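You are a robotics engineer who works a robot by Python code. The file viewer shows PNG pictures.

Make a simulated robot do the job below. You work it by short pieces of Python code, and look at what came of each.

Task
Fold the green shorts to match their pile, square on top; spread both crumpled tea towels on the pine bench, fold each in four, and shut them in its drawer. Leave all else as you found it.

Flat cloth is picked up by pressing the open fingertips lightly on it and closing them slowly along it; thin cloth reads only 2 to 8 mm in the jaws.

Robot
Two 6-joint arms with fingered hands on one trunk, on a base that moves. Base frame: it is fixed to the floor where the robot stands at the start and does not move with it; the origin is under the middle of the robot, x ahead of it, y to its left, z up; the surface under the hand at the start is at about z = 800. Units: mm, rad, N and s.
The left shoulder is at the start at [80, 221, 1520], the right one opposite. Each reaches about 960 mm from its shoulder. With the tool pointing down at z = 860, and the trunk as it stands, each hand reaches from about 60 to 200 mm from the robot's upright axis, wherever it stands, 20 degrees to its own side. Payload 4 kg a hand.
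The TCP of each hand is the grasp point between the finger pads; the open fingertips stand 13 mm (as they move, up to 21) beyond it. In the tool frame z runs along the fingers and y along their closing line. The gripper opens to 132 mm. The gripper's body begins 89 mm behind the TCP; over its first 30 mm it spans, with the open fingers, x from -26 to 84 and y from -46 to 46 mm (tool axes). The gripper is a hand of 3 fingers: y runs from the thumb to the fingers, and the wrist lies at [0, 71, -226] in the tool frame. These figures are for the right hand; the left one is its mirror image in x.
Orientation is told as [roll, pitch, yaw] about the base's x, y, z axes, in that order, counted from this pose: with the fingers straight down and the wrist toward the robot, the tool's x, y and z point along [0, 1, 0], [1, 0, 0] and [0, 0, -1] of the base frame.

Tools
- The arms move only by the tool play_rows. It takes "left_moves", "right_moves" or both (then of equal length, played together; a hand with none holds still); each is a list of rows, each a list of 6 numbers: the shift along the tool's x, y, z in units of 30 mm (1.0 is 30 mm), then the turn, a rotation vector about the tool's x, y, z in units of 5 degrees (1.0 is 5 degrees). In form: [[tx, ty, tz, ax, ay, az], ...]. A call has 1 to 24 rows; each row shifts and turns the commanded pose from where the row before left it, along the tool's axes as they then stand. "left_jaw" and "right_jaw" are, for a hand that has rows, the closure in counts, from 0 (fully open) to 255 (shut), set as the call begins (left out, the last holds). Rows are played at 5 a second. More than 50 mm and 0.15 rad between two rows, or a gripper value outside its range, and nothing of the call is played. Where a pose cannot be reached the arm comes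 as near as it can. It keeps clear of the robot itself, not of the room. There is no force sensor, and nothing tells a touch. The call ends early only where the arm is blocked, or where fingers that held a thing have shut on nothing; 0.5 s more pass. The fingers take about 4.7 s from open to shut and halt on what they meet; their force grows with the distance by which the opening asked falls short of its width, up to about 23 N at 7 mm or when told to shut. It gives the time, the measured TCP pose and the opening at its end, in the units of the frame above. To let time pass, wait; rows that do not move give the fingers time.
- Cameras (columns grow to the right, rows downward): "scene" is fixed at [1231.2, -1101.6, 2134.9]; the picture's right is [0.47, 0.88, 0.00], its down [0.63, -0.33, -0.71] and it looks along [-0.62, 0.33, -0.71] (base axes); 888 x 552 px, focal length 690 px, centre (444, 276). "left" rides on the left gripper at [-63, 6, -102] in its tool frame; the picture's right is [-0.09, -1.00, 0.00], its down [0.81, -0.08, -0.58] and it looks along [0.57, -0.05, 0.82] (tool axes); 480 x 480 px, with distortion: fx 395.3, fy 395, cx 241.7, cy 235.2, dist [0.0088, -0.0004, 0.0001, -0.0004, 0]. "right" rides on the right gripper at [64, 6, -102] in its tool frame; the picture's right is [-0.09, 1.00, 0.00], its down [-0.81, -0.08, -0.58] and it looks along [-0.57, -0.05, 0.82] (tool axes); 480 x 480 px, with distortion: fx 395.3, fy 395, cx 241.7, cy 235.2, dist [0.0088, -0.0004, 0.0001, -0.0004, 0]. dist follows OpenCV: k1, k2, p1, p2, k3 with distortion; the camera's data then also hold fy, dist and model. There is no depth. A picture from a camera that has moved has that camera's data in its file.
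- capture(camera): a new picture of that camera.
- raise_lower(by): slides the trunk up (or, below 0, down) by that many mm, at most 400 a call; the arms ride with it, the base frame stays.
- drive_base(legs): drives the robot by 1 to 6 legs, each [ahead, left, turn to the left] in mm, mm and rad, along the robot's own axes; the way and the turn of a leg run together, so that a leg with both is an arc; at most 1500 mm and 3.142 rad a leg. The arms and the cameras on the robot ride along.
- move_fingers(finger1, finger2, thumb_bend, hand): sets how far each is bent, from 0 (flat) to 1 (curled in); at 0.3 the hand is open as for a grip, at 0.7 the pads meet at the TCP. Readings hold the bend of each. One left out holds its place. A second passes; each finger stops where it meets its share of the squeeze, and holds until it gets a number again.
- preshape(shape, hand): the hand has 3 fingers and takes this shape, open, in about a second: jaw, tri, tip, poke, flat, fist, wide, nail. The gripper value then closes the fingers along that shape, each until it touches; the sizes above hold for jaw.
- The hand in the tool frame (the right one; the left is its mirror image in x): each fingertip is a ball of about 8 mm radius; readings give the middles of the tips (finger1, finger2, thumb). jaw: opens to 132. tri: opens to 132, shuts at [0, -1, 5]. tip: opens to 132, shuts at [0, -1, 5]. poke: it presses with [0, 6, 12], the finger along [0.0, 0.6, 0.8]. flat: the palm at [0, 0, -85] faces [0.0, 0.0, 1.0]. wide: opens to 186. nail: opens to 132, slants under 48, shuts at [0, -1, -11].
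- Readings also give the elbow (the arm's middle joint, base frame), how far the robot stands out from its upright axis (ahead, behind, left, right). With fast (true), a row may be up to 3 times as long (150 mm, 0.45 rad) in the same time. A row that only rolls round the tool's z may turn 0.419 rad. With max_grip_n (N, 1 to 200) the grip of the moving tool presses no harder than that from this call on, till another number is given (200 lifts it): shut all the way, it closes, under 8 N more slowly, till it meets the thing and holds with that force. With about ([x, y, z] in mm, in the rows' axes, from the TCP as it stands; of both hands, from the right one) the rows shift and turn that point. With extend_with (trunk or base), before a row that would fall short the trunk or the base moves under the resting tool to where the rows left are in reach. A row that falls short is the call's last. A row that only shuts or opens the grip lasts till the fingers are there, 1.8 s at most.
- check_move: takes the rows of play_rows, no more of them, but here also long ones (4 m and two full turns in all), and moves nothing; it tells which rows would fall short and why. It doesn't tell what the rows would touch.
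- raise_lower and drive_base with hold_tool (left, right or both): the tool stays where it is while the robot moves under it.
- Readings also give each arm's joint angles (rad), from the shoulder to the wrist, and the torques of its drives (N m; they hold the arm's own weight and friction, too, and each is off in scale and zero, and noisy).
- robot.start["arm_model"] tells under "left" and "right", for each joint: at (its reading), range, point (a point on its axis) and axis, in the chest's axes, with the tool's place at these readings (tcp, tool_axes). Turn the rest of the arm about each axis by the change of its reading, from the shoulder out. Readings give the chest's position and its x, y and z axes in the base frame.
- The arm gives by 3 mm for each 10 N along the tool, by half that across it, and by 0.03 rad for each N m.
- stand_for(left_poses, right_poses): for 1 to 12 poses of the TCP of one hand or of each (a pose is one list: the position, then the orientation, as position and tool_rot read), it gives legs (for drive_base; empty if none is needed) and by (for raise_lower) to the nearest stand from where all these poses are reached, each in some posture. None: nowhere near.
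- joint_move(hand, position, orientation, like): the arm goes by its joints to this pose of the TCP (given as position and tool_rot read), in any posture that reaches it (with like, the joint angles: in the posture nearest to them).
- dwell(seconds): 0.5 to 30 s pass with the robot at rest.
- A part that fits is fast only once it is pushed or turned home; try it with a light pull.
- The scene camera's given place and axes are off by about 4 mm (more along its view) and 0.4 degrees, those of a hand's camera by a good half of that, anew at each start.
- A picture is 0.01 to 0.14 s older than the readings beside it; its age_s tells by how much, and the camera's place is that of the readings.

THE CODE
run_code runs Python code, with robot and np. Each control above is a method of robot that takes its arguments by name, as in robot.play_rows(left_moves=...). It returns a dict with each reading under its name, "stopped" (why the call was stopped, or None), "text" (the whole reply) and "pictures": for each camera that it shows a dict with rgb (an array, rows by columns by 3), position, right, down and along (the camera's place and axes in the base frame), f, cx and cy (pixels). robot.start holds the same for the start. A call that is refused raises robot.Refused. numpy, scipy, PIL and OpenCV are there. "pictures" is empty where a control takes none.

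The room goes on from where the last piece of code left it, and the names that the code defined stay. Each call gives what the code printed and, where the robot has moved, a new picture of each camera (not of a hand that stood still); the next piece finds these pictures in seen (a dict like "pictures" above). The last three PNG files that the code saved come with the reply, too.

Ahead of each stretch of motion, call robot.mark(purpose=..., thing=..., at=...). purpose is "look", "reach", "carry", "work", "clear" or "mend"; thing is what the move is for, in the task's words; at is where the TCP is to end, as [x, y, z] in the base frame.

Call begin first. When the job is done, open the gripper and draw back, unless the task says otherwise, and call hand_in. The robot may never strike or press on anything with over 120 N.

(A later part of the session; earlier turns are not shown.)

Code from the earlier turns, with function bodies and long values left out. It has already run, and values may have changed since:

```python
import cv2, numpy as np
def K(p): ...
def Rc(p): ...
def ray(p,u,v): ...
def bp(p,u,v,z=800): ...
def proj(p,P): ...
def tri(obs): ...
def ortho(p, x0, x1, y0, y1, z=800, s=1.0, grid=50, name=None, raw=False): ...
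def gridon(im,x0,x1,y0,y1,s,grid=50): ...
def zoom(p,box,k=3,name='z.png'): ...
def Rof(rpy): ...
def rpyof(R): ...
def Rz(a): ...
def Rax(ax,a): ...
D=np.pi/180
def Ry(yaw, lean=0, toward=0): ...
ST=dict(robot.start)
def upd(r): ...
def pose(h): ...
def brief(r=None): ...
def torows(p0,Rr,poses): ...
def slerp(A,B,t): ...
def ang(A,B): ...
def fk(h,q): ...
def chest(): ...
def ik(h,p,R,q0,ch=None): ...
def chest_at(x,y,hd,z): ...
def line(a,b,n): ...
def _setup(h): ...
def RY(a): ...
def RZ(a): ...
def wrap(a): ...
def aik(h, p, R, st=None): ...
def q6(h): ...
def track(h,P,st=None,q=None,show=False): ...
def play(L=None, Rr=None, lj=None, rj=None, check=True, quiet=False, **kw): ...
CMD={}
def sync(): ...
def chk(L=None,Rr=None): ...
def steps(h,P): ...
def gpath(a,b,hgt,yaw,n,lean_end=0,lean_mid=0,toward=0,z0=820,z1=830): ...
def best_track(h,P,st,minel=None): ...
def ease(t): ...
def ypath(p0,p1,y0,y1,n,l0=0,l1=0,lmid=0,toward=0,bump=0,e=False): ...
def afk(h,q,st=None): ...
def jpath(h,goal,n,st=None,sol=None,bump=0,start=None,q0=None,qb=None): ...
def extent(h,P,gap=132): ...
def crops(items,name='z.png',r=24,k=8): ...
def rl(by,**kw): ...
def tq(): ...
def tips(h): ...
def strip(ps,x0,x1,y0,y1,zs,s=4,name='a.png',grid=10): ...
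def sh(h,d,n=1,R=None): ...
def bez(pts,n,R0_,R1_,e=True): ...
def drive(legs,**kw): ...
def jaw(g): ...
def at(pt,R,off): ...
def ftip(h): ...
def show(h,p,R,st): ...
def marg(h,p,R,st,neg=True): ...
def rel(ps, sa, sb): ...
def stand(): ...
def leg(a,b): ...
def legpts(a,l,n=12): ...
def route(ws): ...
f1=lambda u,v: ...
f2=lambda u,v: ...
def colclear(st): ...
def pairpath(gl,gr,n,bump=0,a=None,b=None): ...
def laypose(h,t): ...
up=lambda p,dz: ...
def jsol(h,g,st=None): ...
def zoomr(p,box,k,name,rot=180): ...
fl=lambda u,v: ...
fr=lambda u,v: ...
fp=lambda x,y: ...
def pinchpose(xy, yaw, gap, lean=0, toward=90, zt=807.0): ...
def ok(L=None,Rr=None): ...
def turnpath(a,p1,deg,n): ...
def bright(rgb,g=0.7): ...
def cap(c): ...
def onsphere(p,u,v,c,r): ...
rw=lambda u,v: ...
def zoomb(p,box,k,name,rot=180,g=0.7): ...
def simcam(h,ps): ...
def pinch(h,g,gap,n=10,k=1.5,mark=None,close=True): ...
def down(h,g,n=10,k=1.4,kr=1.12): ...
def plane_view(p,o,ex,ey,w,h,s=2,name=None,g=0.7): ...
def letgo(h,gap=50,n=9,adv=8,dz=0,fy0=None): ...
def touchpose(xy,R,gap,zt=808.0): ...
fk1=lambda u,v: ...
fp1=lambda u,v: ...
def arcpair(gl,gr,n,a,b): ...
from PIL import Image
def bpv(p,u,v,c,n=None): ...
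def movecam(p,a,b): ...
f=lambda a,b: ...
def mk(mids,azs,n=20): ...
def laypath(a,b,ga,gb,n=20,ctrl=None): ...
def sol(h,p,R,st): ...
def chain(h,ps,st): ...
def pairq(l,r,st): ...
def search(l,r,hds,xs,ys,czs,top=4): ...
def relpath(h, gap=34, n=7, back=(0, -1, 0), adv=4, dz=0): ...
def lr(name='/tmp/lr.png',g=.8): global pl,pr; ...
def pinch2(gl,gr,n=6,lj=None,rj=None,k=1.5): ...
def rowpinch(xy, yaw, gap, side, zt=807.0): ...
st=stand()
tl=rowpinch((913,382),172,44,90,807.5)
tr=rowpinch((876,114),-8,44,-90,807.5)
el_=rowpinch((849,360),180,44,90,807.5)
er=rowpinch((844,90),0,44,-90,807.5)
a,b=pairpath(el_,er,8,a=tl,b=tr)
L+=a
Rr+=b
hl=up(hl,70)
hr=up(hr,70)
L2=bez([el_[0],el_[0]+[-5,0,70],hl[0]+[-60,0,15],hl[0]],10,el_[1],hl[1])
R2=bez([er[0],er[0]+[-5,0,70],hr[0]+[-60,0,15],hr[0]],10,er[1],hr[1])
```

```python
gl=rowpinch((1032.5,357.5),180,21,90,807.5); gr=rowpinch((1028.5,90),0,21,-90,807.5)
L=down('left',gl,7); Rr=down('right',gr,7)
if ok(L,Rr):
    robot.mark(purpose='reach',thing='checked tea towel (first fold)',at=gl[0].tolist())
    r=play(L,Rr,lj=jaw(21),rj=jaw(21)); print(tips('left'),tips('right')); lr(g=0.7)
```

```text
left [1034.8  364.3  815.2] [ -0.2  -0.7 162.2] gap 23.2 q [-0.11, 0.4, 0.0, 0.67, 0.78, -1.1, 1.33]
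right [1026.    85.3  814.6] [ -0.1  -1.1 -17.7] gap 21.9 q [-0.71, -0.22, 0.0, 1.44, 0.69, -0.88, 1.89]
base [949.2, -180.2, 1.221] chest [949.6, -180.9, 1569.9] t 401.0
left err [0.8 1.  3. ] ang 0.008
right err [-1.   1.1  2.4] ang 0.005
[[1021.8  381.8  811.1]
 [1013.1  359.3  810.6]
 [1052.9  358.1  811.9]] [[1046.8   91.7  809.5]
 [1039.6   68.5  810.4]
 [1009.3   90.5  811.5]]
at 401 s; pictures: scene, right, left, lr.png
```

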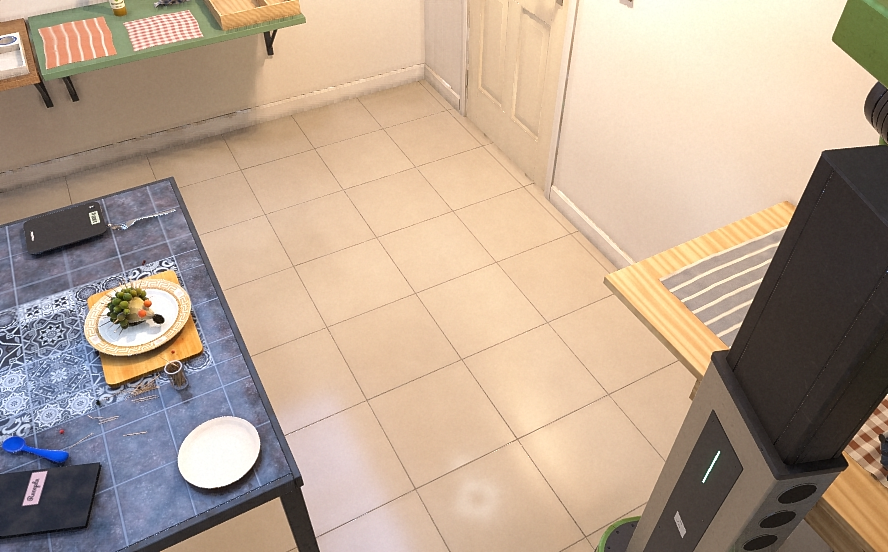

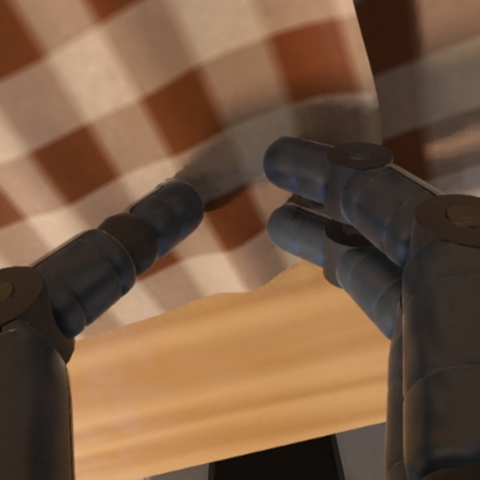

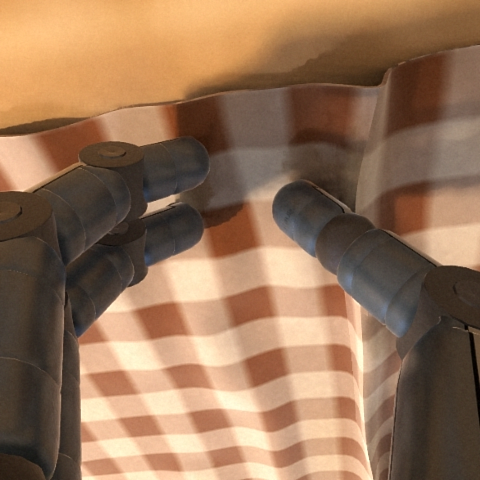

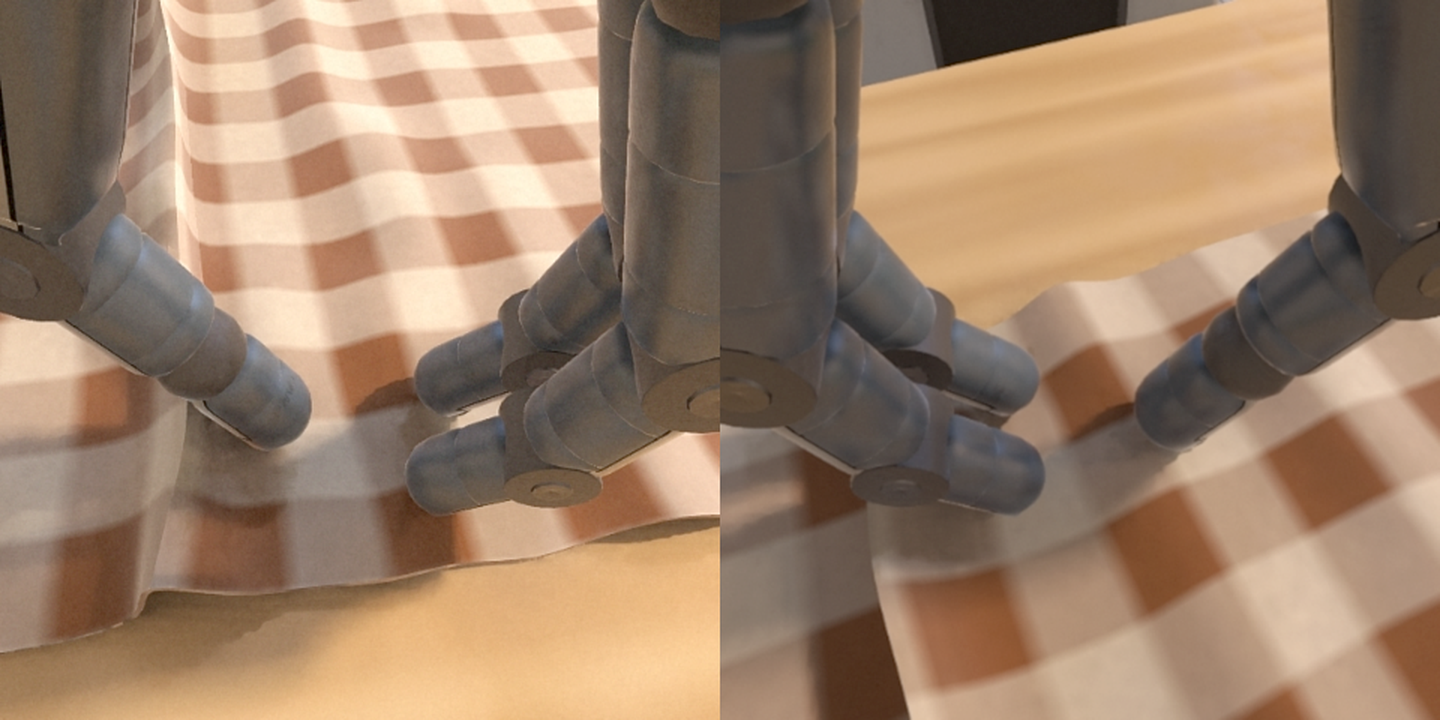

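```python
r=play(sh('left',(0,0,-0.5),3),sh('right',(0,0,-0.5),3),lj=255,rj=255,quiet=True)
print(ST['left_fingertips'],ST['right_fingertips'],ST['left_finger_gap'],ST['right_finger_gap'])
pl=cap('left'); pr=cap('right')
zoomb(pl,(150,70,350,320),4,'/tmp/a.png',rot=0,g=0.6); zoomb(pr,(140,70,340,320),4,'/tmp/b.png',rot=0,g=0.55)
Image.fromarray(np.hstack([np.array(Image.open('/tmp/a.png')),np.array(Image.open('/tmp/b.png'))])).save('/tmp/z.png')
import os; os.remove('/tmp/a.png'); os.remove('/tmp/b.png')
```

```text
[[-11.5, 2.7, 2.2], [11.7, 3.8, 3.4], [-0.7, -1.1, -0.7]] [[12.1, -1.2, 4.9], [-12.1, -0.9, 4.5], [-0.5, -3.3, 1.9]] 2.7 0.0
at 404 s; pictures: scene, right, left, z.png
```

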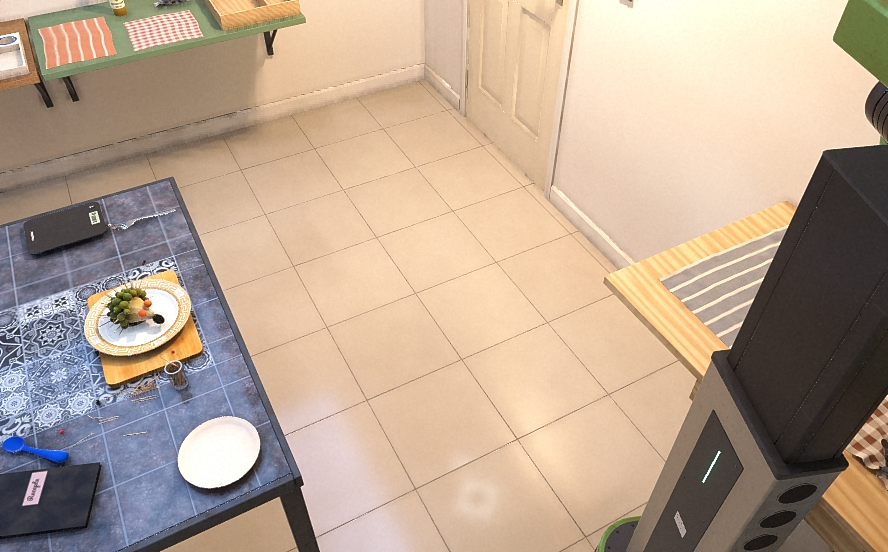

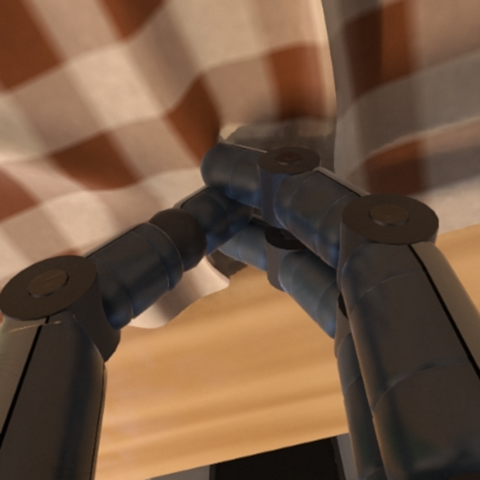

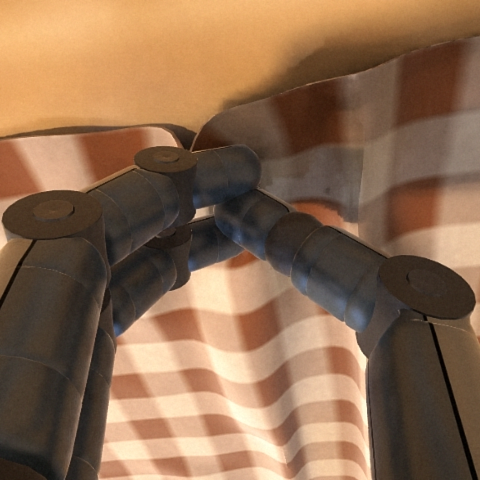

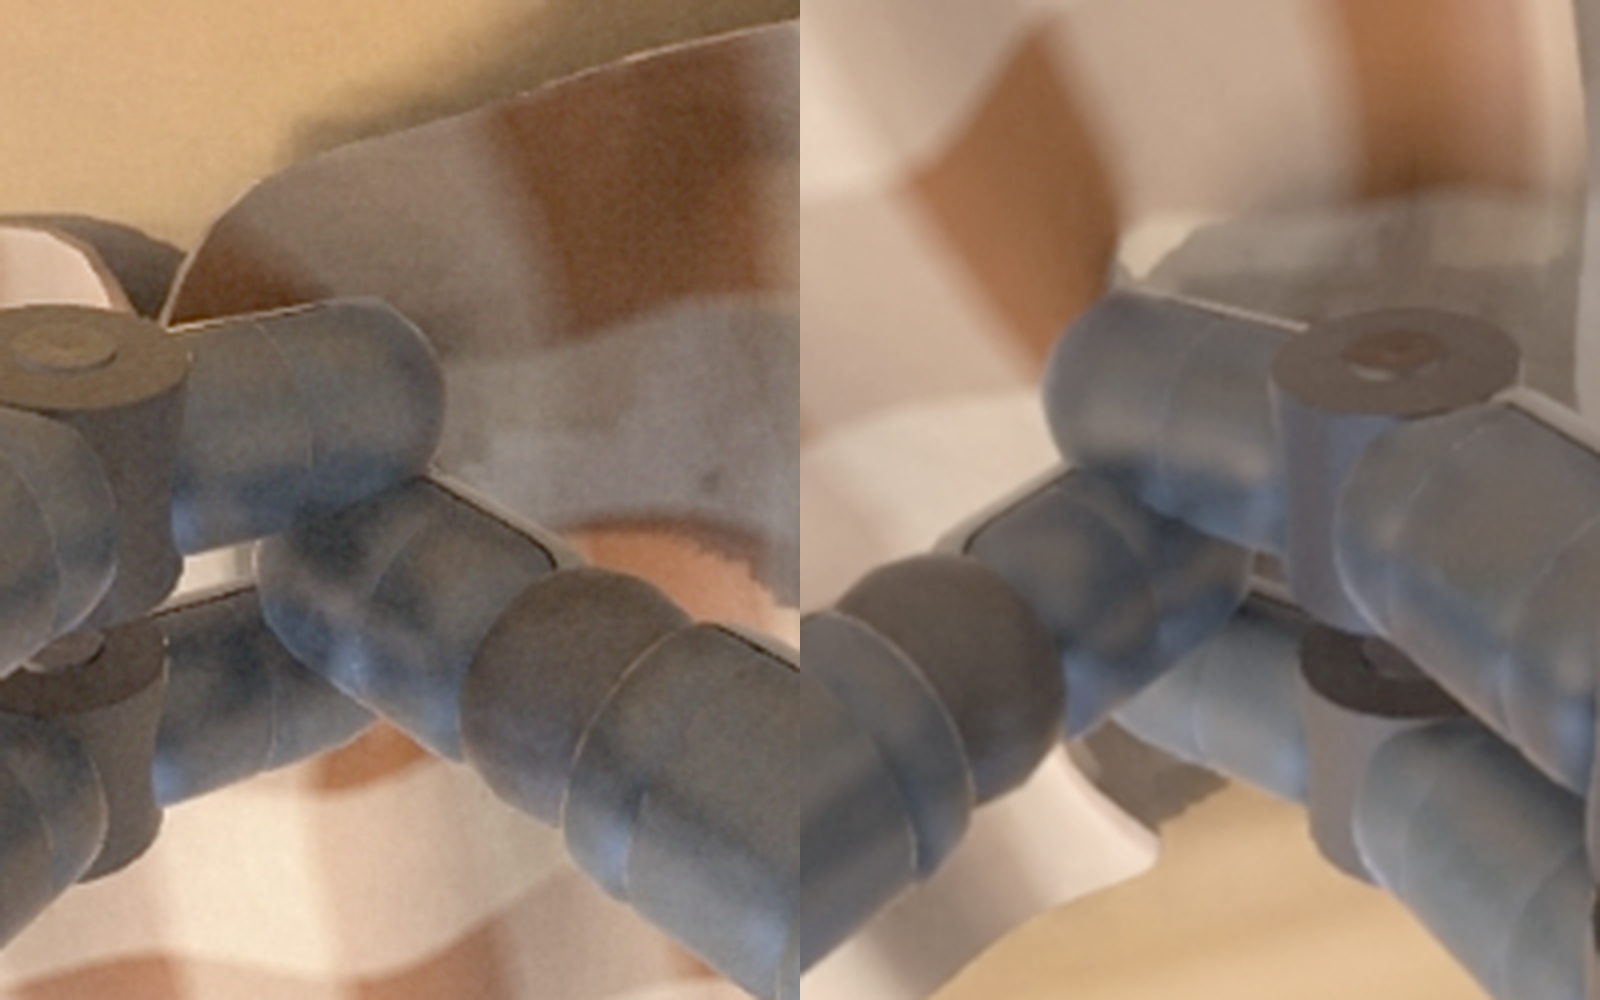

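```python
robot.mark(purpose='mend',thing='checked tea towel (first fold)',at=(CMD['left'][0]+[0,0,35]).tolist())
r=play(sh('left',(0,0,35),4),sh('right',(0,0,35),4)); lr(g=0.7)
```

```text
left [1033.6  364.   847. ] [ -0.1  -0.9 162.3] gap 2.4 q [-0.11, 0.31, 0.0, 0.92, 0.73, -1.22, 1.46]
right [1026.1   84.7  847. ] [ -0.1  -1.  -17.7] gap 0.0 q [-0.71, -0.26, 0.0, 1.58, 0.64, -0.95, 1.97]
base [949.2, -180.2, 1.221] chest [949.9, -179.0, 1569.7] t 405.0
left err [-0.4  0.7  0.3] ang 0.006
right err [-0.9  0.5  0.3] ang 0.005
at 405 s; pictures: scene, right, left, lr.png
```

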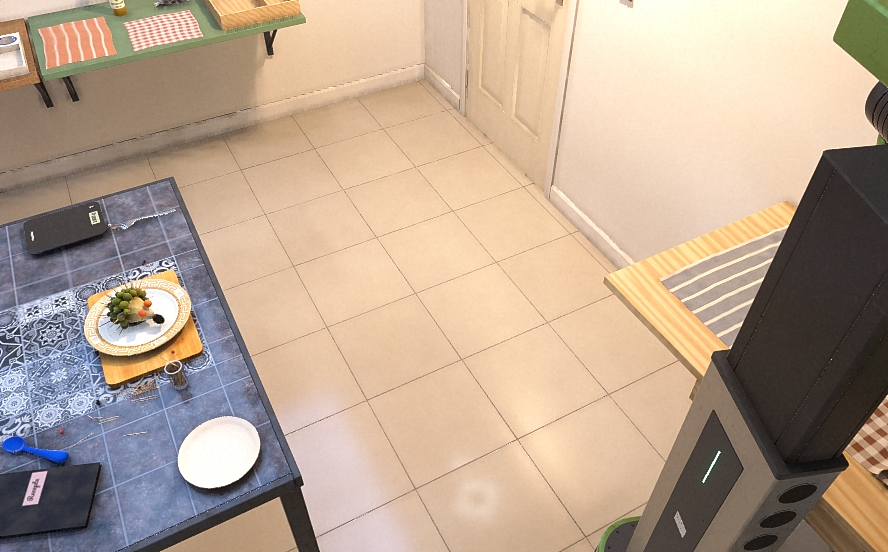

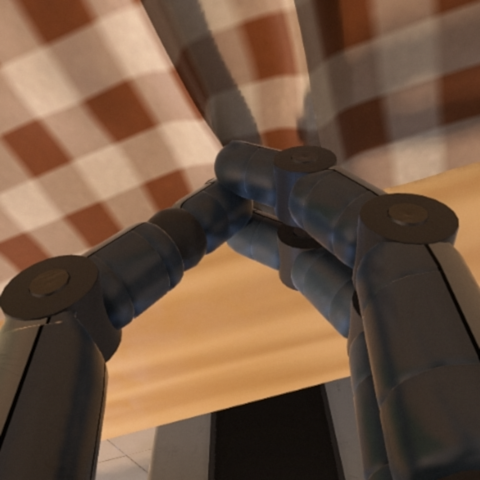

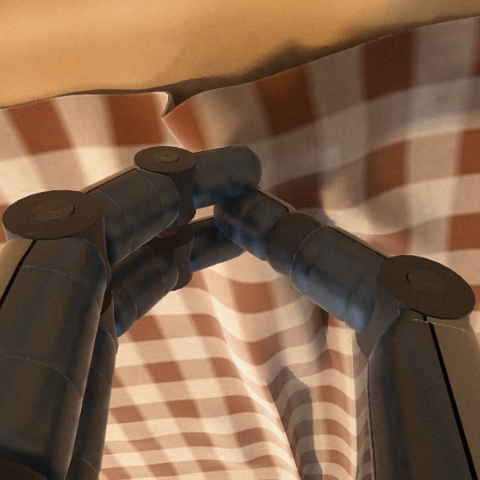

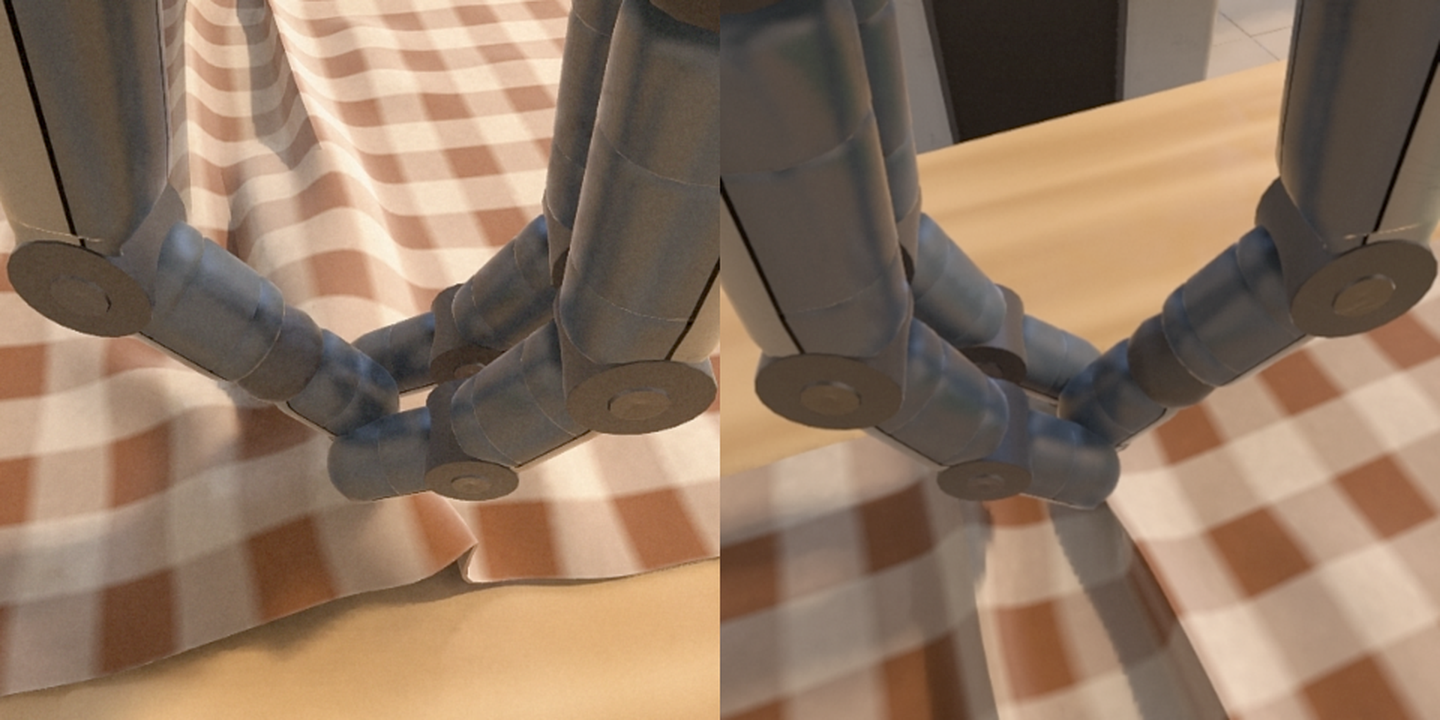

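```python
st=stand()
keys=[((np.array([1222,348,812.]),Ry(225)),(np.array([1208,82,812.]),Ry(-45))),
      ((np.array([1222,348,880.]),Ry(225)),(np.array([1208,82,880.]),Ry(-45))),
      ((np.array([1030,345,1010.]),Ry(180,10,30)),(np.array([1025,102,1010.]),Ry(0,10,30))),
      ((np.array([900,345,885.]),Ry(145,15,0)),(np.array([900,102,885.]),Ry(35,15,0))),
      ((np.array([845,345,828.]),Ry(135,35,-20)),(np.array([845,102,828.]),Ry(45,35,20))),
      ((np.array([845,345,828.]),Ry(135,35,0)),(np.array([845,102,828.]),Ry(45,35,30))),
      ((np.array([845,345,828.]),Ry(160,35,0)),(np.array([845,102,828.]),Ry(20,35,20)))]
for cz in(1570,1540,1510,1480):
    print(cz,[np.round(pairq(a,b,st[:3]+(cz,)),2).tolist() for a,b in keys])
```

```text
1570 [[-0.25, 0.84, 221.49], [0.05, 0.77, 221.49], [0.67, 0.51, 175.03], [0.25, 0.5, 133.4], [-0.4, -0.06, 220.93], [-0.1, 0.1, 224.09], [-0.05, 0.15, 206.92]]
1540 [[-0.04, 0.81, 221.49], [0.02, 0.7, 221.49], [0.61, 0.42, 170.32], [0.18, 0.41, 126.19], [-0.16, 0.15, 215.05], [0.12, 0.31, 161.72], [0.19, 0.37, 143.87]]
1510 [[0.06, 0.78, 221.49], [0.01, 0.6, 221.49], [0.54, 0.34, 165.8], [0.12, 0.33, 121.19], [0.01, 0.35, 166.69], [0.02, 0.52, 117.22], [0.14, 0.52, 103.88]]
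1480 [[0.03, 0.73, 221.49], [-0.01, 0.51, 219.76], [0.48, 0.25, 160.97], [0.06, 0.26, 116.78], [-0.11, 0.41, 107.47], [-0.06, 0.46, 78.33], [0.09, 0.52, 74.43]]
at 405 s; pictures: none, as the robot has not moved
```

```python
for cz in(1570,1530,1510):
    print(cz,[np.round(pairq((np.array([1218,345,z]),Ry(y)),(np.array([1208,82,z]),Ry(-45)),st[:3]+(cz,)),2).tolist() for y in(205,215) for z in(812.,880.)])
for yl,ll,tl_,yr,lr_,tr_ in[(135,30,-10,45,30,20),(150,30,0,30,30,20),(165,30,10,15,30,10)]:
    print(yl,ll,tl_,np.round([pairq((np.array([850,345,828.]),Ry(yl,ll,tl_)),(np.array([850,102,828.]),Ry(yr,lr_,tr_)),st[:3]+(cz,)) for cz in(1530,1570)],2).tolist())
    search([(np.array([900,345,885.]),Ry(yl,15,tl_)),(np.array([850,345,828.]),Ry(yl,ll,tl_))],[(np.array([900,102,885.]),Ry(yr,15,tr_)),(np.array([850,102,828.]),Ry(yr,lr_,tr_))],(55,62,70,80),range(740,960,30),range(-240,-150,20),(1530,),top=3)
```

```text
1570 [[-0.23, 0.84, 227.73], [0.24, 0.77, 227.73], [-0.21, 0.84, 224.66], [0.04, 0.77, 224.66]]
1530 [[0.05, 0.8, 227.73], [0.3, 0.67, 227.73], [0.07, 0.8, 224.66], [0.01, 0.67, 224.66]]
1510 [[0.19, 0.78, 227.73], [0.28, 0.6, 227.73], [0.05, 0.78, 224.66], [0.0, 0.6, 224.66]]
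135 30 -10 [[0.08, 0.37, 138.21], [-0.1, 0.08, 212.69]]
   [0.79, 770.0, -160.0, 70.0, 1530.0, 0.16, 190.0]
   [0.78, 800.0, -180.0, 70.0, 1530.0, 0.18, 181.0]
   [0.78, 770.0, -180.0, 70.0, 1530.0, 0.15, 196.0]
150 30 0 [[0.16, 0.51, 118.28], [0.06, 0.22, 180.94]]
   [0.93, 770.0, -160.0, 70.0, 1530.0, 0.32, 191.0]
   [0.93, 770.0, -180.0, 70.0, 1530.0, 0.3, 191.0]
   [0.93, 800.0, -160.0, 80.0, 1530.0, 0.31, 190.0]
165 30 10 [[0.29, 0.51, 98.92], [0.24, 0.22, 136.97]]
   [0.91, 770.0, -160.0, 80.0, 1530.0, 0.48, 183.0]
   [0.91, 770.0, -180.0, 80.0, 1530.0, 0.36, 183.0]
   [0.91, 740.0, -160.0, 80.0, 1530.0, 0.42, 183.0]
at 405 s; pictures: none, as the robot has not moved
```

```python
hl=(np.array([1200,345,940.]),Ry(205,6,60)); hr=(np.array([1205,85,940.]),Ry(-45))
L=bez([CMD['left'][0],CMD['left'][0]+[30,0,80],hl[0]],10,CMD['left'][1],hl[1]); Rr=bez([CMD['right'][0],CMD['right'][0]+[30,0,80],hr[0]],10,CMD['right'][1],hr[1])
print(track('left',L),track('right',Rr),steps('left',L),steps('right',Rr))
if ok(L,Rr):
    robot.mark(purpose='reach',thing='checked tea towel (right corners)',at=[1215,345,812])
    r=play(L,Rr,lj=jaw(48),rj=jaw(48),quiet=True); r=rl(-55); brief()
    pl=cap('left'); pr=cap('right')
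    A=ortho(dict(pl,rgb=bright(pl['rgb'],.8)),1130,1310,270,420,802,4,grid=10); B=ortho(dict(pr,rgb=bright(pr['rgb'],.7)),1130,1310,10,160,802,4,grid=10)
    Image.fromarray(np.hstack([A,B])).save('/tmp/o.png')
```

```text
(np.float64(0.30960853350498274), np.float64(0.14093629292998644), array([-0.5,  0.3,  1.2,  0.3, -0.7,  2.7])) (np.float64(0.6059927407012906), np.float64(0.10464332468954168), array([-0. , -0.4,  2. ,  0.6, -1.3,  1.9])) (np.float64(25.698849954367372), np.float64(0.07585888911603245)) (np.float64(26.952787530829976), np.float64(0.047214955023405614))
left [1200.6  345.6  886.5] [  -3.7    5.  -155.2] gap 47.5 q [-0.49, 0.29, 0.0, 1.21, 0.25, -0.74, 2.7]
right [1205.3   85.6  885.4] [  0.    0.2 -44.9] gap 48.1 q [-0.02, -0.41, 0.0, 1.96, 0.65, -1.26, 1.92]
base [949.2, -180.2, 1.221] chest [950.6, -179.5, 1514.7] t 409.4
at 409 s; pictures: scene, right, left, o.png
```

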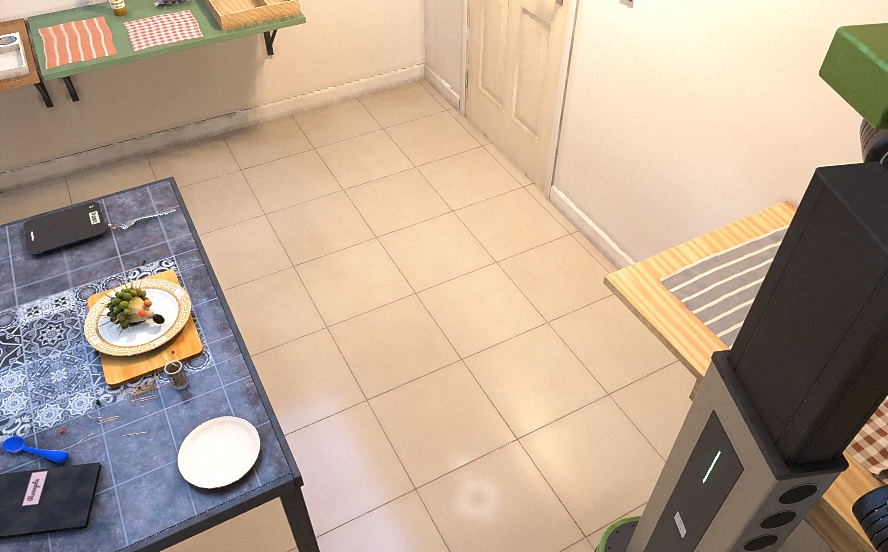

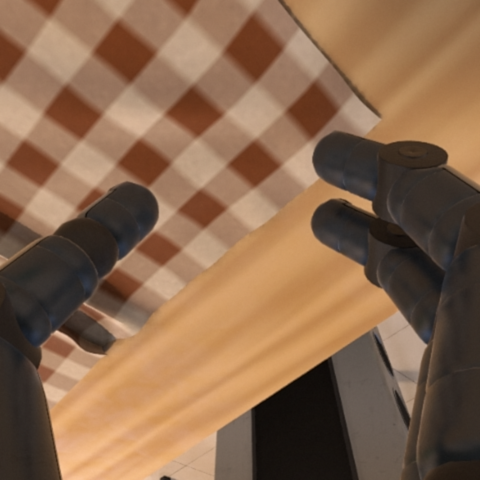

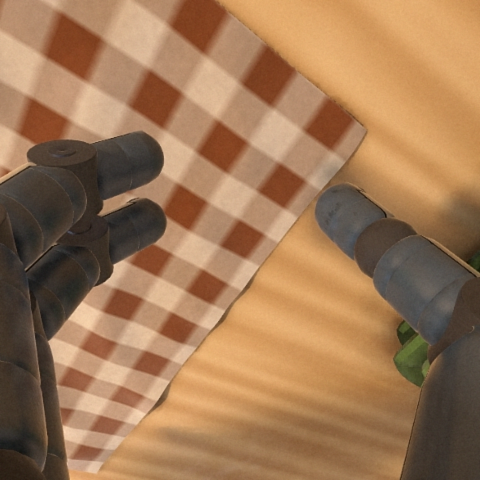

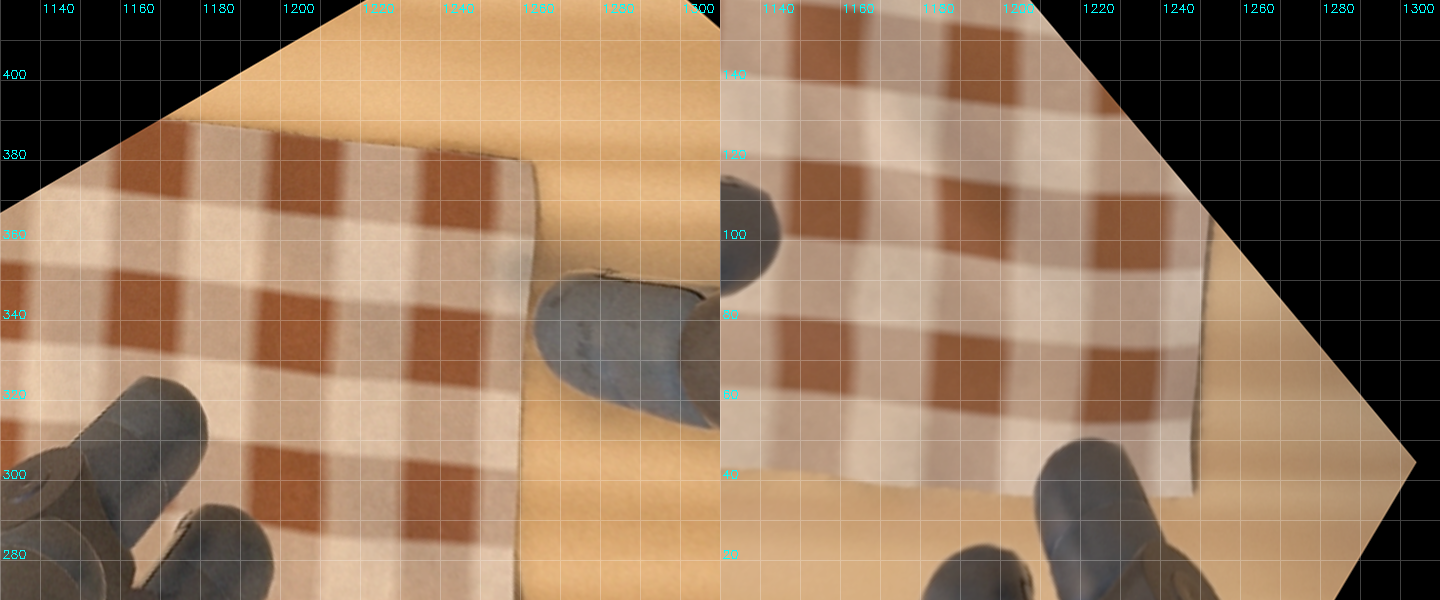

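```python
gl=pinchpose((1221.3,351),210,48,zt=807); gr=pinchpose((1210,79.8),-49,48,zt=807)
def closemove(dl,dr,n=10):
    a,b=CMD['left'],CMD['right']
    return [(a[0]+np.array(dl,float)*(i+1)/n,a[1]) for i in range(n)],[(b[0]+np.array(dr,float)*(i+1)/n,b[1]) for i in range(n)]
def zz(g=0.6):
    global pl,pr
    pl=cap('left'); pr=cap('right')
    im=[np.array(Image.fromarray(bright(p['rgb'],g)).crop(b).resize((800,900),Image.LANCZOS)) for p,b in((pl,(120,70,360,340)),(pr,(120,70,360,340)))]
    Image.fromarray(np.hstack(im)).save('/tmp/z.png')
L=down('left',gl,6); Rr=down('right',gr,6)
print(track('left',L),track('right',Rr))
if ok(L,Rr):
    r=play(L,Rr,quiet=True); print(pose('left')[0]-gl[0],pose('right')[0]-gr[0])
    L,Rr=closemove((0,-12,-0.5),(0,19,-0.5),9)
    r=play(L,Rr,lj=255,rj=255); print(ST['left_fingertips'],ST['right_fingertips']); zz()
```

```text
(np.float64(0.10761599071757359), np.float64(0.16285046702555628), array([-0.5,  0.6,  0.6,  0.3, -0.5,  2.7])) (np.float64(0.6216683544950836), np.float64(0.06271568363299851), array([-0. , -0.4,  1.7,  0.7, -1.1,  1.8]))
[2.3 0.9 3.8] [0.  0.9 3.2]
left [1222.7  340.1  816.7] [  -0.2   -0.2 -149.9] gap 0.0 q [-0.52, 0.51, 0.0, 0.68, 0.23, -0.51, 2.8]
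right [1210.5   99.3  815.4] [  0.   -0.7 -48.8] gap 0.0 q [-0.04, -0.34, 0.0, 1.7, 0.66, -1.07, 1.88]
base [949.2, -180.2, 1.221] chest [949.2, -181.8, 1515.0] t 413.8
left err [1.8 1.3 5.5] ang 0.008
right err [0.2 0.8 4.2] ang 0.003
[[-11.9, 3.6, 6.8], [12.5, 4.8, 5.7], [-0.2, -12.4, 4.5]] [[11.9, 5.2, 6.5], [-11.2, 8.2, 5.2], [0.2, -10.3, 4.5]]
at 414 s; pictures: scene, right, left, z.png
```

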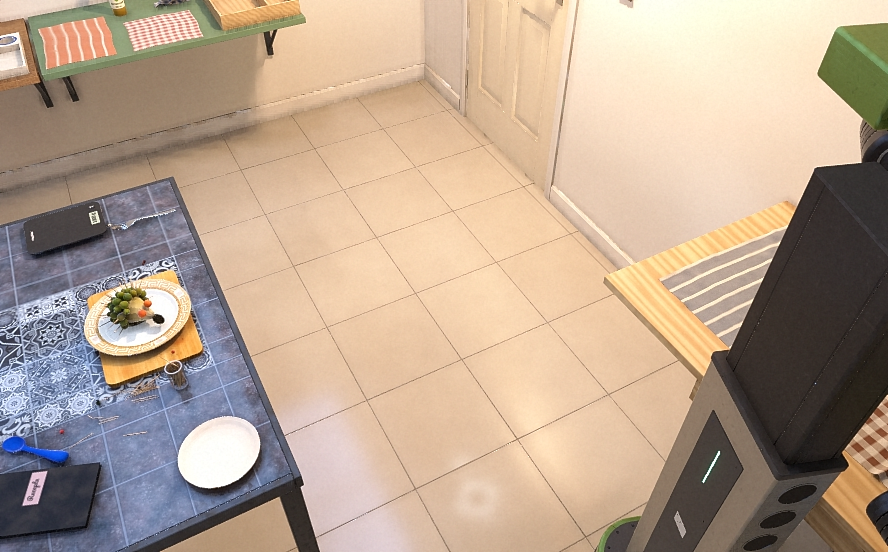

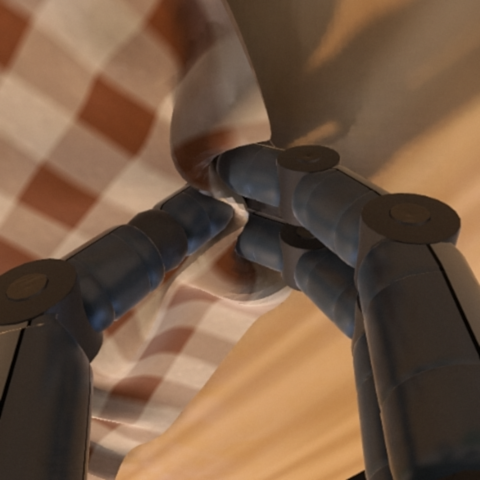

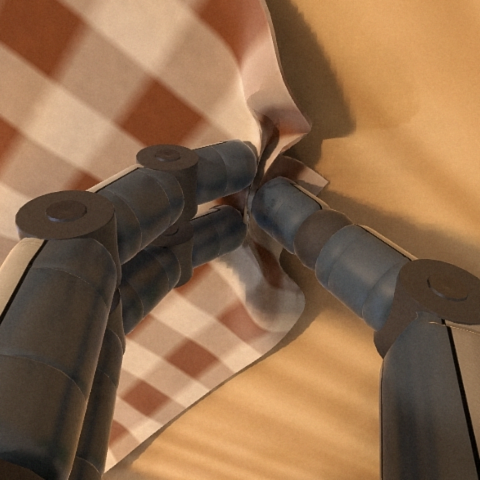

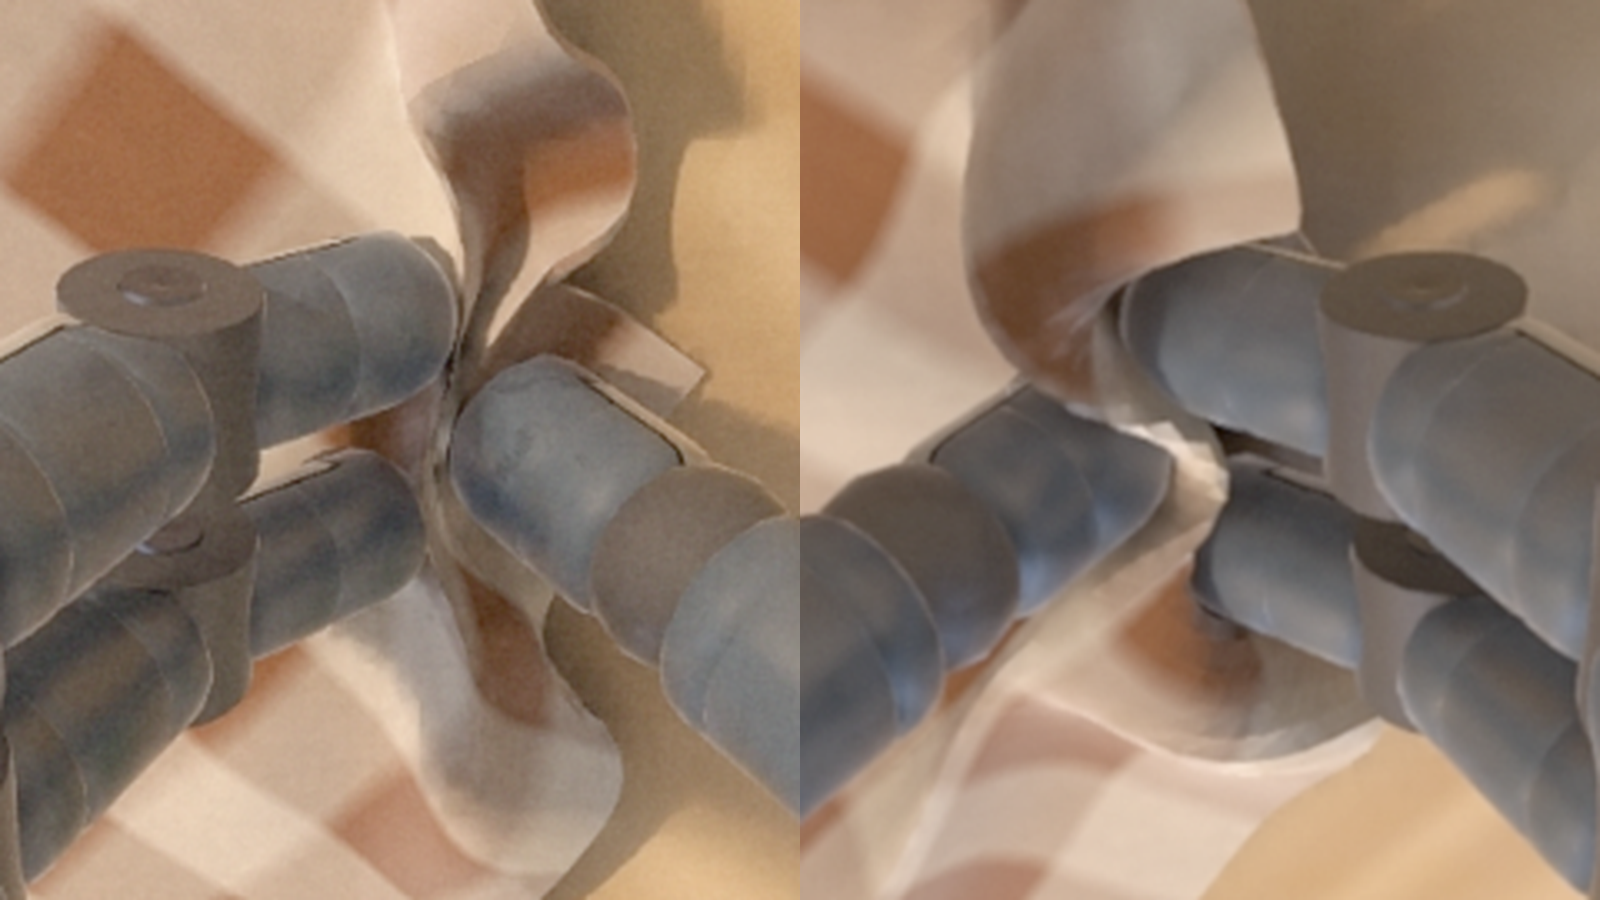

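```python
a,b=CMD['left'],CMD['right']
al=(np.array([1052,345,992.]),Ry(180,10,30)); ar=(np.array([1048,107,992.]),Ry(0,10,30))
L=bez([a[0],(1185,342,935),al[0]],11,a[1],al[1]); Rr=bez([b[0],(1176,103,935),ar[0]],11,b[1],ar[1])
print(track('left',L),track('right',Rr),steps('left',L),steps('right',Rr))
S2=(800,-172,75,1515)
print(np.round([pairq(al,ar,s) for s in(stand(),(875,-176,72,1515),S2)],2), np.round(pairq((np.array([860,349,828.]),Ry(150,30,0)),(np.array([860,113,828.]),Ry(35,30,20)),S2),2))
legs=route([S2[:3]])
if ok(L,Rr):
    robot.mark(purpose='work',thing='checked tea towel (first fold)',at=[862,349,828])
    r=play(L,Rr); lr(g=0.7)
```

```text
(np.float64(0.2704907387756589), np.float64(0.15257011308933188), array([-0.1,  0.1,  1.8,  0.7, -1.4,  2. ])) (np.float64(0.3690841087488823), np.float64(0.08765984041541097), array([-0.7, -0.2,  2.2,  0.5, -1.6,  2. ])) (np.float64(29.886568798115547), np.float64(0.050433234004819846)) (np.float64(29.3525464739992), np.float64(0.07913759364569596))
[[  0.6   0.4 173.3]
 [  0.7   0.3 177.1]
 [  0.8   0.1 177.1]] [  0.4   0.5 174.7]
[-32.  145.3   0.1] clear 82 ymin -183
left [1051.6  344.8  992.4] [ -5.4   8.8 179.5] gap 0.0 q [-0.13, 0.06, 0.0, 1.8, 0.71, -1.38, 2.04]
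right [1047.9  107.6  992.5] [ 4.9 -8.5 -0.1] gap 0.0 q [-0.7, -0.23, 0.0, 2.16, 0.48, -1.64, 2.0]
base [949.2, -180.2, 1.221] chest [949.5, -179.4, 1514.8] t 417.1
left err [-0.4 -0.2  0.4] ang 0.007
right err [-0.1  0.6  0.5] ang 0.006
at 417 s; pictures: scene, right, left, lr.png
```

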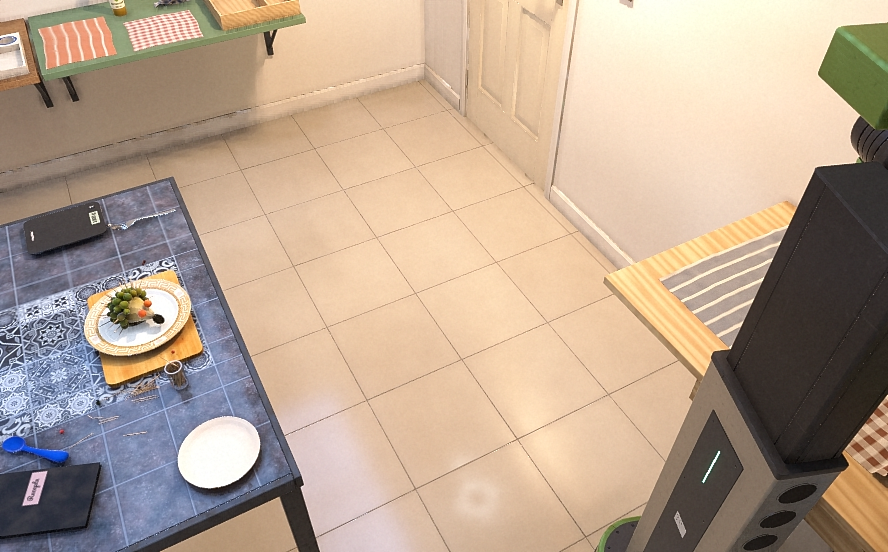

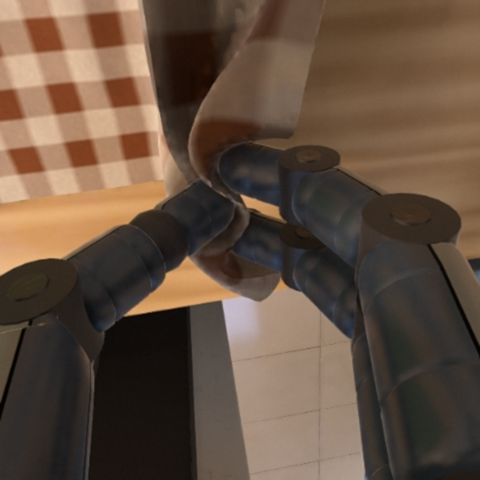

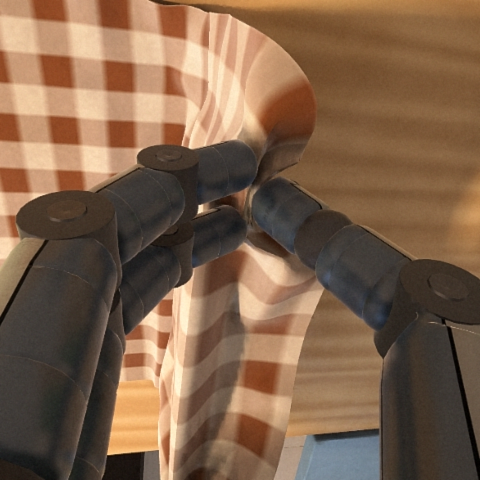

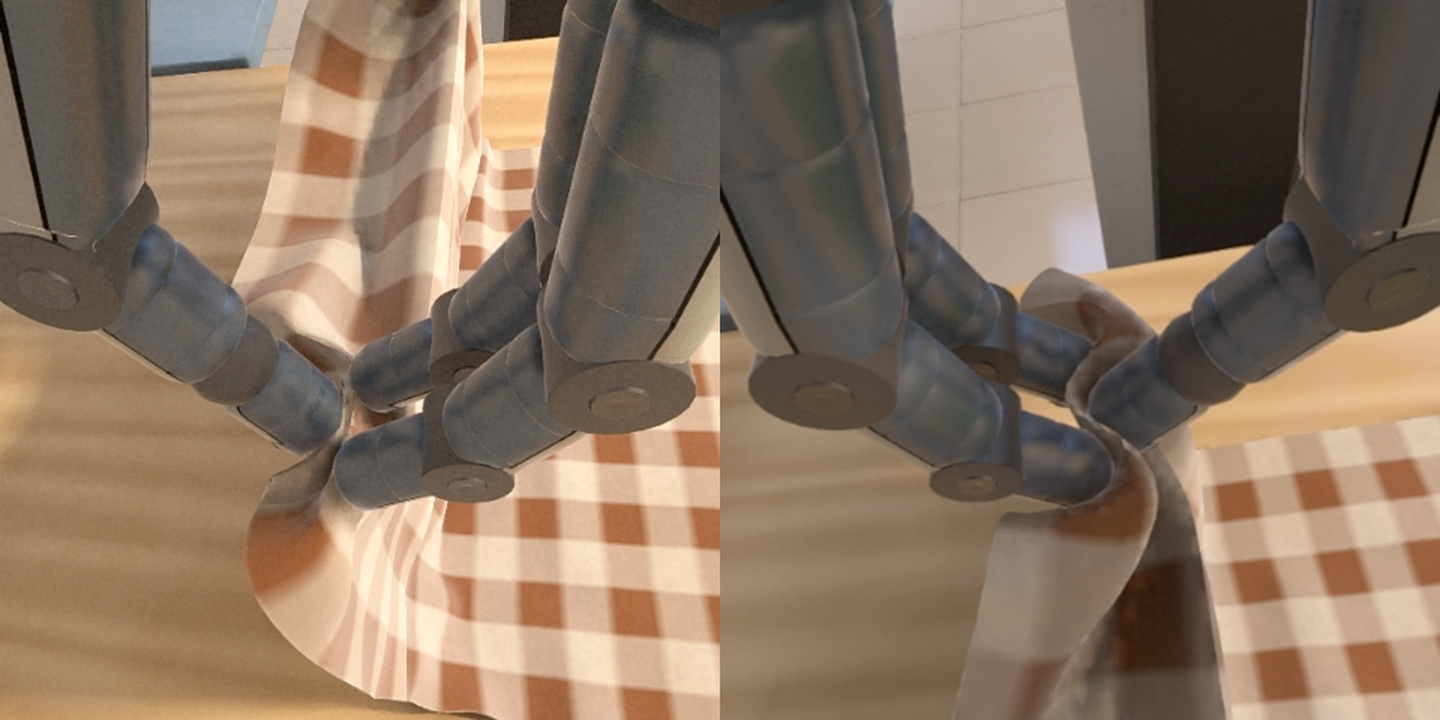

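```python
for S in[(800,-172,75,1515),(800,-172,75,1545),(820,-190,80,1545),(780,-200,70,1530)]:
  print(S,round(colclear(S)),np.round(pairq(al,ar,S),2))
  for yl,ll,tl_,yr,lr_,tr_ in[(120,25,30,60,30,10),(120,35,20,60,35,10),(110,30,30,70,30,0)]:
    print('  ',yl,ll,tl_,np.round([pairq((np.array([x,343,z]),Ry(yl,ll*k,tl_+dd)),(np.array([x,118,z]),Ry(yr,lr_*k,tr_+dd)),S) for x,z,k,dd in((940,905.,.8,25),(860,828.,1,0))],2).tolist())
```

```text
(800, -172, 75, 1515) 115 [  0.8   0.1 177.1]
   120 25 30 [[0.41, 0.03, 150.82], [0.43, 0.16, 109.02]]
   120 35 20 [[0.49, 0.05, 157.87], [0.4, 0.15, 113.68]]
   110 30 30 [[0.38, -0.12, 122.6], [0.41, 0.03, 98.57]]
(800, -172, 75, 1545) 115 [  0.8   0.2 177.1]
   120 25 30 [[0.48, 0.12, 151.87], [0.5, 0.25, 118.13]]
   120 35 20 [[0.56, 0.14, 158.01], [0.44, 0.26, 123.86]]
   110 30 30 [[0.45, -0.03, 124.31], [0.49, 0.14, 105.02]]
(820, -190, 80, 1545) 129 [  0.9   0.2 177.1]
   120 25 30 [[0.47, 0.12, 143.09], [0.41, 0.27, 117.16]]
   120 35 20 [[0.54, 0.15, 148.71], [0.23, 0.27, 125.94]]
   110 30 30 [[0.45, -0.03, 115.74], [0.42, 0.16, 104.57]]
(780, -200, 70, 1530) 138 [  0.8   0.1 177.1]
   120 25 30 [[0.45, 0.05, 151.25], [0.48, 0.21, 115.5]]
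   120 35 20 [[0.53, 0.08, 157.94], [0.45, 0.21, 121.09]]
   110 30 30 [[0.42, -0.09, 123.36], [0.46, 0.1, 103.07]]
at 417 s; pictures: none, as the robot has not moved
```

```python
res=[]
import itertools
for S in[(800,-172,75,1545),(800,-172,75,1575),(760,-172,75,1545),(780,-190,60,1545),(840,-172,75,1560),(800,-160,85,1545)]:
  if colclear(S)<55: continue
  for ll,tl_,lr_,tr_ in itertools.product((25,35),(-20,0,20),(25,35),(20,40,60)):
    q=[pairq((np.array([x,343,z]),Ry(125,ll*k,tl_+dd)),(np.array([x,118,z]),Ry(55,lr_*k,tr_+dd)),S) for x,z,k,dd in((940,905.,.8,15),(860,828.,1,0))]
    m=min(min(a[:2]) for a in q); d=min(a[2] for a in q); res.append((min(m,.2)+min(d,175)/200,*S,ll,tl_,lr_,tr_,m,d))
res.sort(reverse=True)
for x in res[:12]: print(np.round(x,2).tolist())
```

```text
[1.08, 840.0, -172.0, 75.0, 1560.0, 35.0, 20.0, 35.0, 60.0, 0.35, 203.81]
[1.08, 840.0, -172.0, 75.0, 1560.0, 35.0, 20.0, 25.0, 60.0, 0.35, 188.64]
[1.08, 840.0, -172.0, 75.0, 1560.0, 35.0, 20.0, 25.0, 40.0, 0.3, 175.95]
[1.08, 840.0, -172.0, 75.0, 1560.0, 25.0, 20.0, 35.0, 60.0, 0.44, 204.95]
[1.08, 840.0, -172.0, 75.0, 1560.0, 25.0, 20.0, 25.0, 60.0, 0.37, 198.73]
[1.08, 800.0, -160.0, 85.0, 1545.0, 35.0, 20.0, 35.0, 60.0, 0.26, 203.81]
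[1.08, 800.0, -160.0, 85.0, 1545.0, 35.0, 20.0, 35.0, 40.0, 0.26, 186.95]
[1.08, 800.0, -160.0, 85.0, 1545.0, 35.0, 20.0, 25.0, 60.0, 0.26, 188.64]
[1.08, 800.0, -160.0, 85.0, 1545.0, 35.0, 20.0, 25.0, 40.0, 0.26, 182.86]
[1.08, 800.0, -160.0, 85.0, 1545.0, 25.0, 20.0, 35.0, 60.0, 0.31, 214.67]
[1.08, 800.0, -160.0, 85.0, 1545.0, 25.0, 20.0, 35.0, 40.0, 0.31, 182.36]
[1.08, 800.0, -160.0, 85.0, 1545.0, 25.0, 20.0, 25.0, 60.0, 0.31, 199.23]
at 417 s; pictures: none, as the robot has not moved
```

```python
legs=route([(830,-172,78)])
r=drive(legs,hold_tool='both'); r=rl(40,hold_tool='both'); sync()
ml=(np.array([940,341,888.]),Ry(125,22,20)); mr=(np.array([938,113,888.]),Ry(55,24,55))
L,Rr=pairpath(ml,mr,10)
print(track('left',L),track('right',Rr),steps('left',L),steps('right',Rr))
if ok(L,Rr):
    r=play(L,Rr); lr(g=0.7)
```

```text
[-22.4 116.9   0.1] clear 79 ymin -181
left [1053.8  344.6  992.3] [ -4.9   9.  179.6] gap 0.0 q [-0.49, 0.3, 0.0, 1.49, 0.62, -1.18, 2.18]
right [1049.4  108.1  992.2] [ 5.  -8.4 -0.3] gap 0.0 q [-0.12, -0.4, 0.0, 2.29, 0.57, -1.82, 1.61]
base [831.5, -173.6, 1.36] chest [832.6, -169.1, 1514.8] t 421.0
(np.float64(0.4444853603507972), np.float64(0.18420039888446094), array([-0.2,  0.3,  1.1,  0.8, -1.6,  0.8])) (np.float64(0.29500826866505814), np.float64(0.09486227958662224), array([-0.8, -0.3,  1.8,  0.3, -1.6,  1.2])) (np.float64(21.81844226726517), np.float64(0.13750067174431752)) (np.float64(21.56255424804538), np.float64(0.13797341773664626))
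left [939.1 340.8 888.5] [-21.    5.8 123.9] gap 0.0 q [-0.21, 0.26, 0.0, 1.1, 0.85, -1.57, 0.8]
right [937.4 112.5 887.7] [  0.1 -24.   54.9] gap 0.0 q [-0.77, -0.29, 0.0, 1.79, 0.26, -1.61, 1.17]
base [831.4, -173.6, 1.36] chest [832.5, -168.9, 1554.6] t 425.1
left err [-0.9 -0.2  0.5] ang 0.007
right err [-0.6 -0.5 -0.3] ang 0.002
at 425 s; pictures: scene, right, left, lr.png
```

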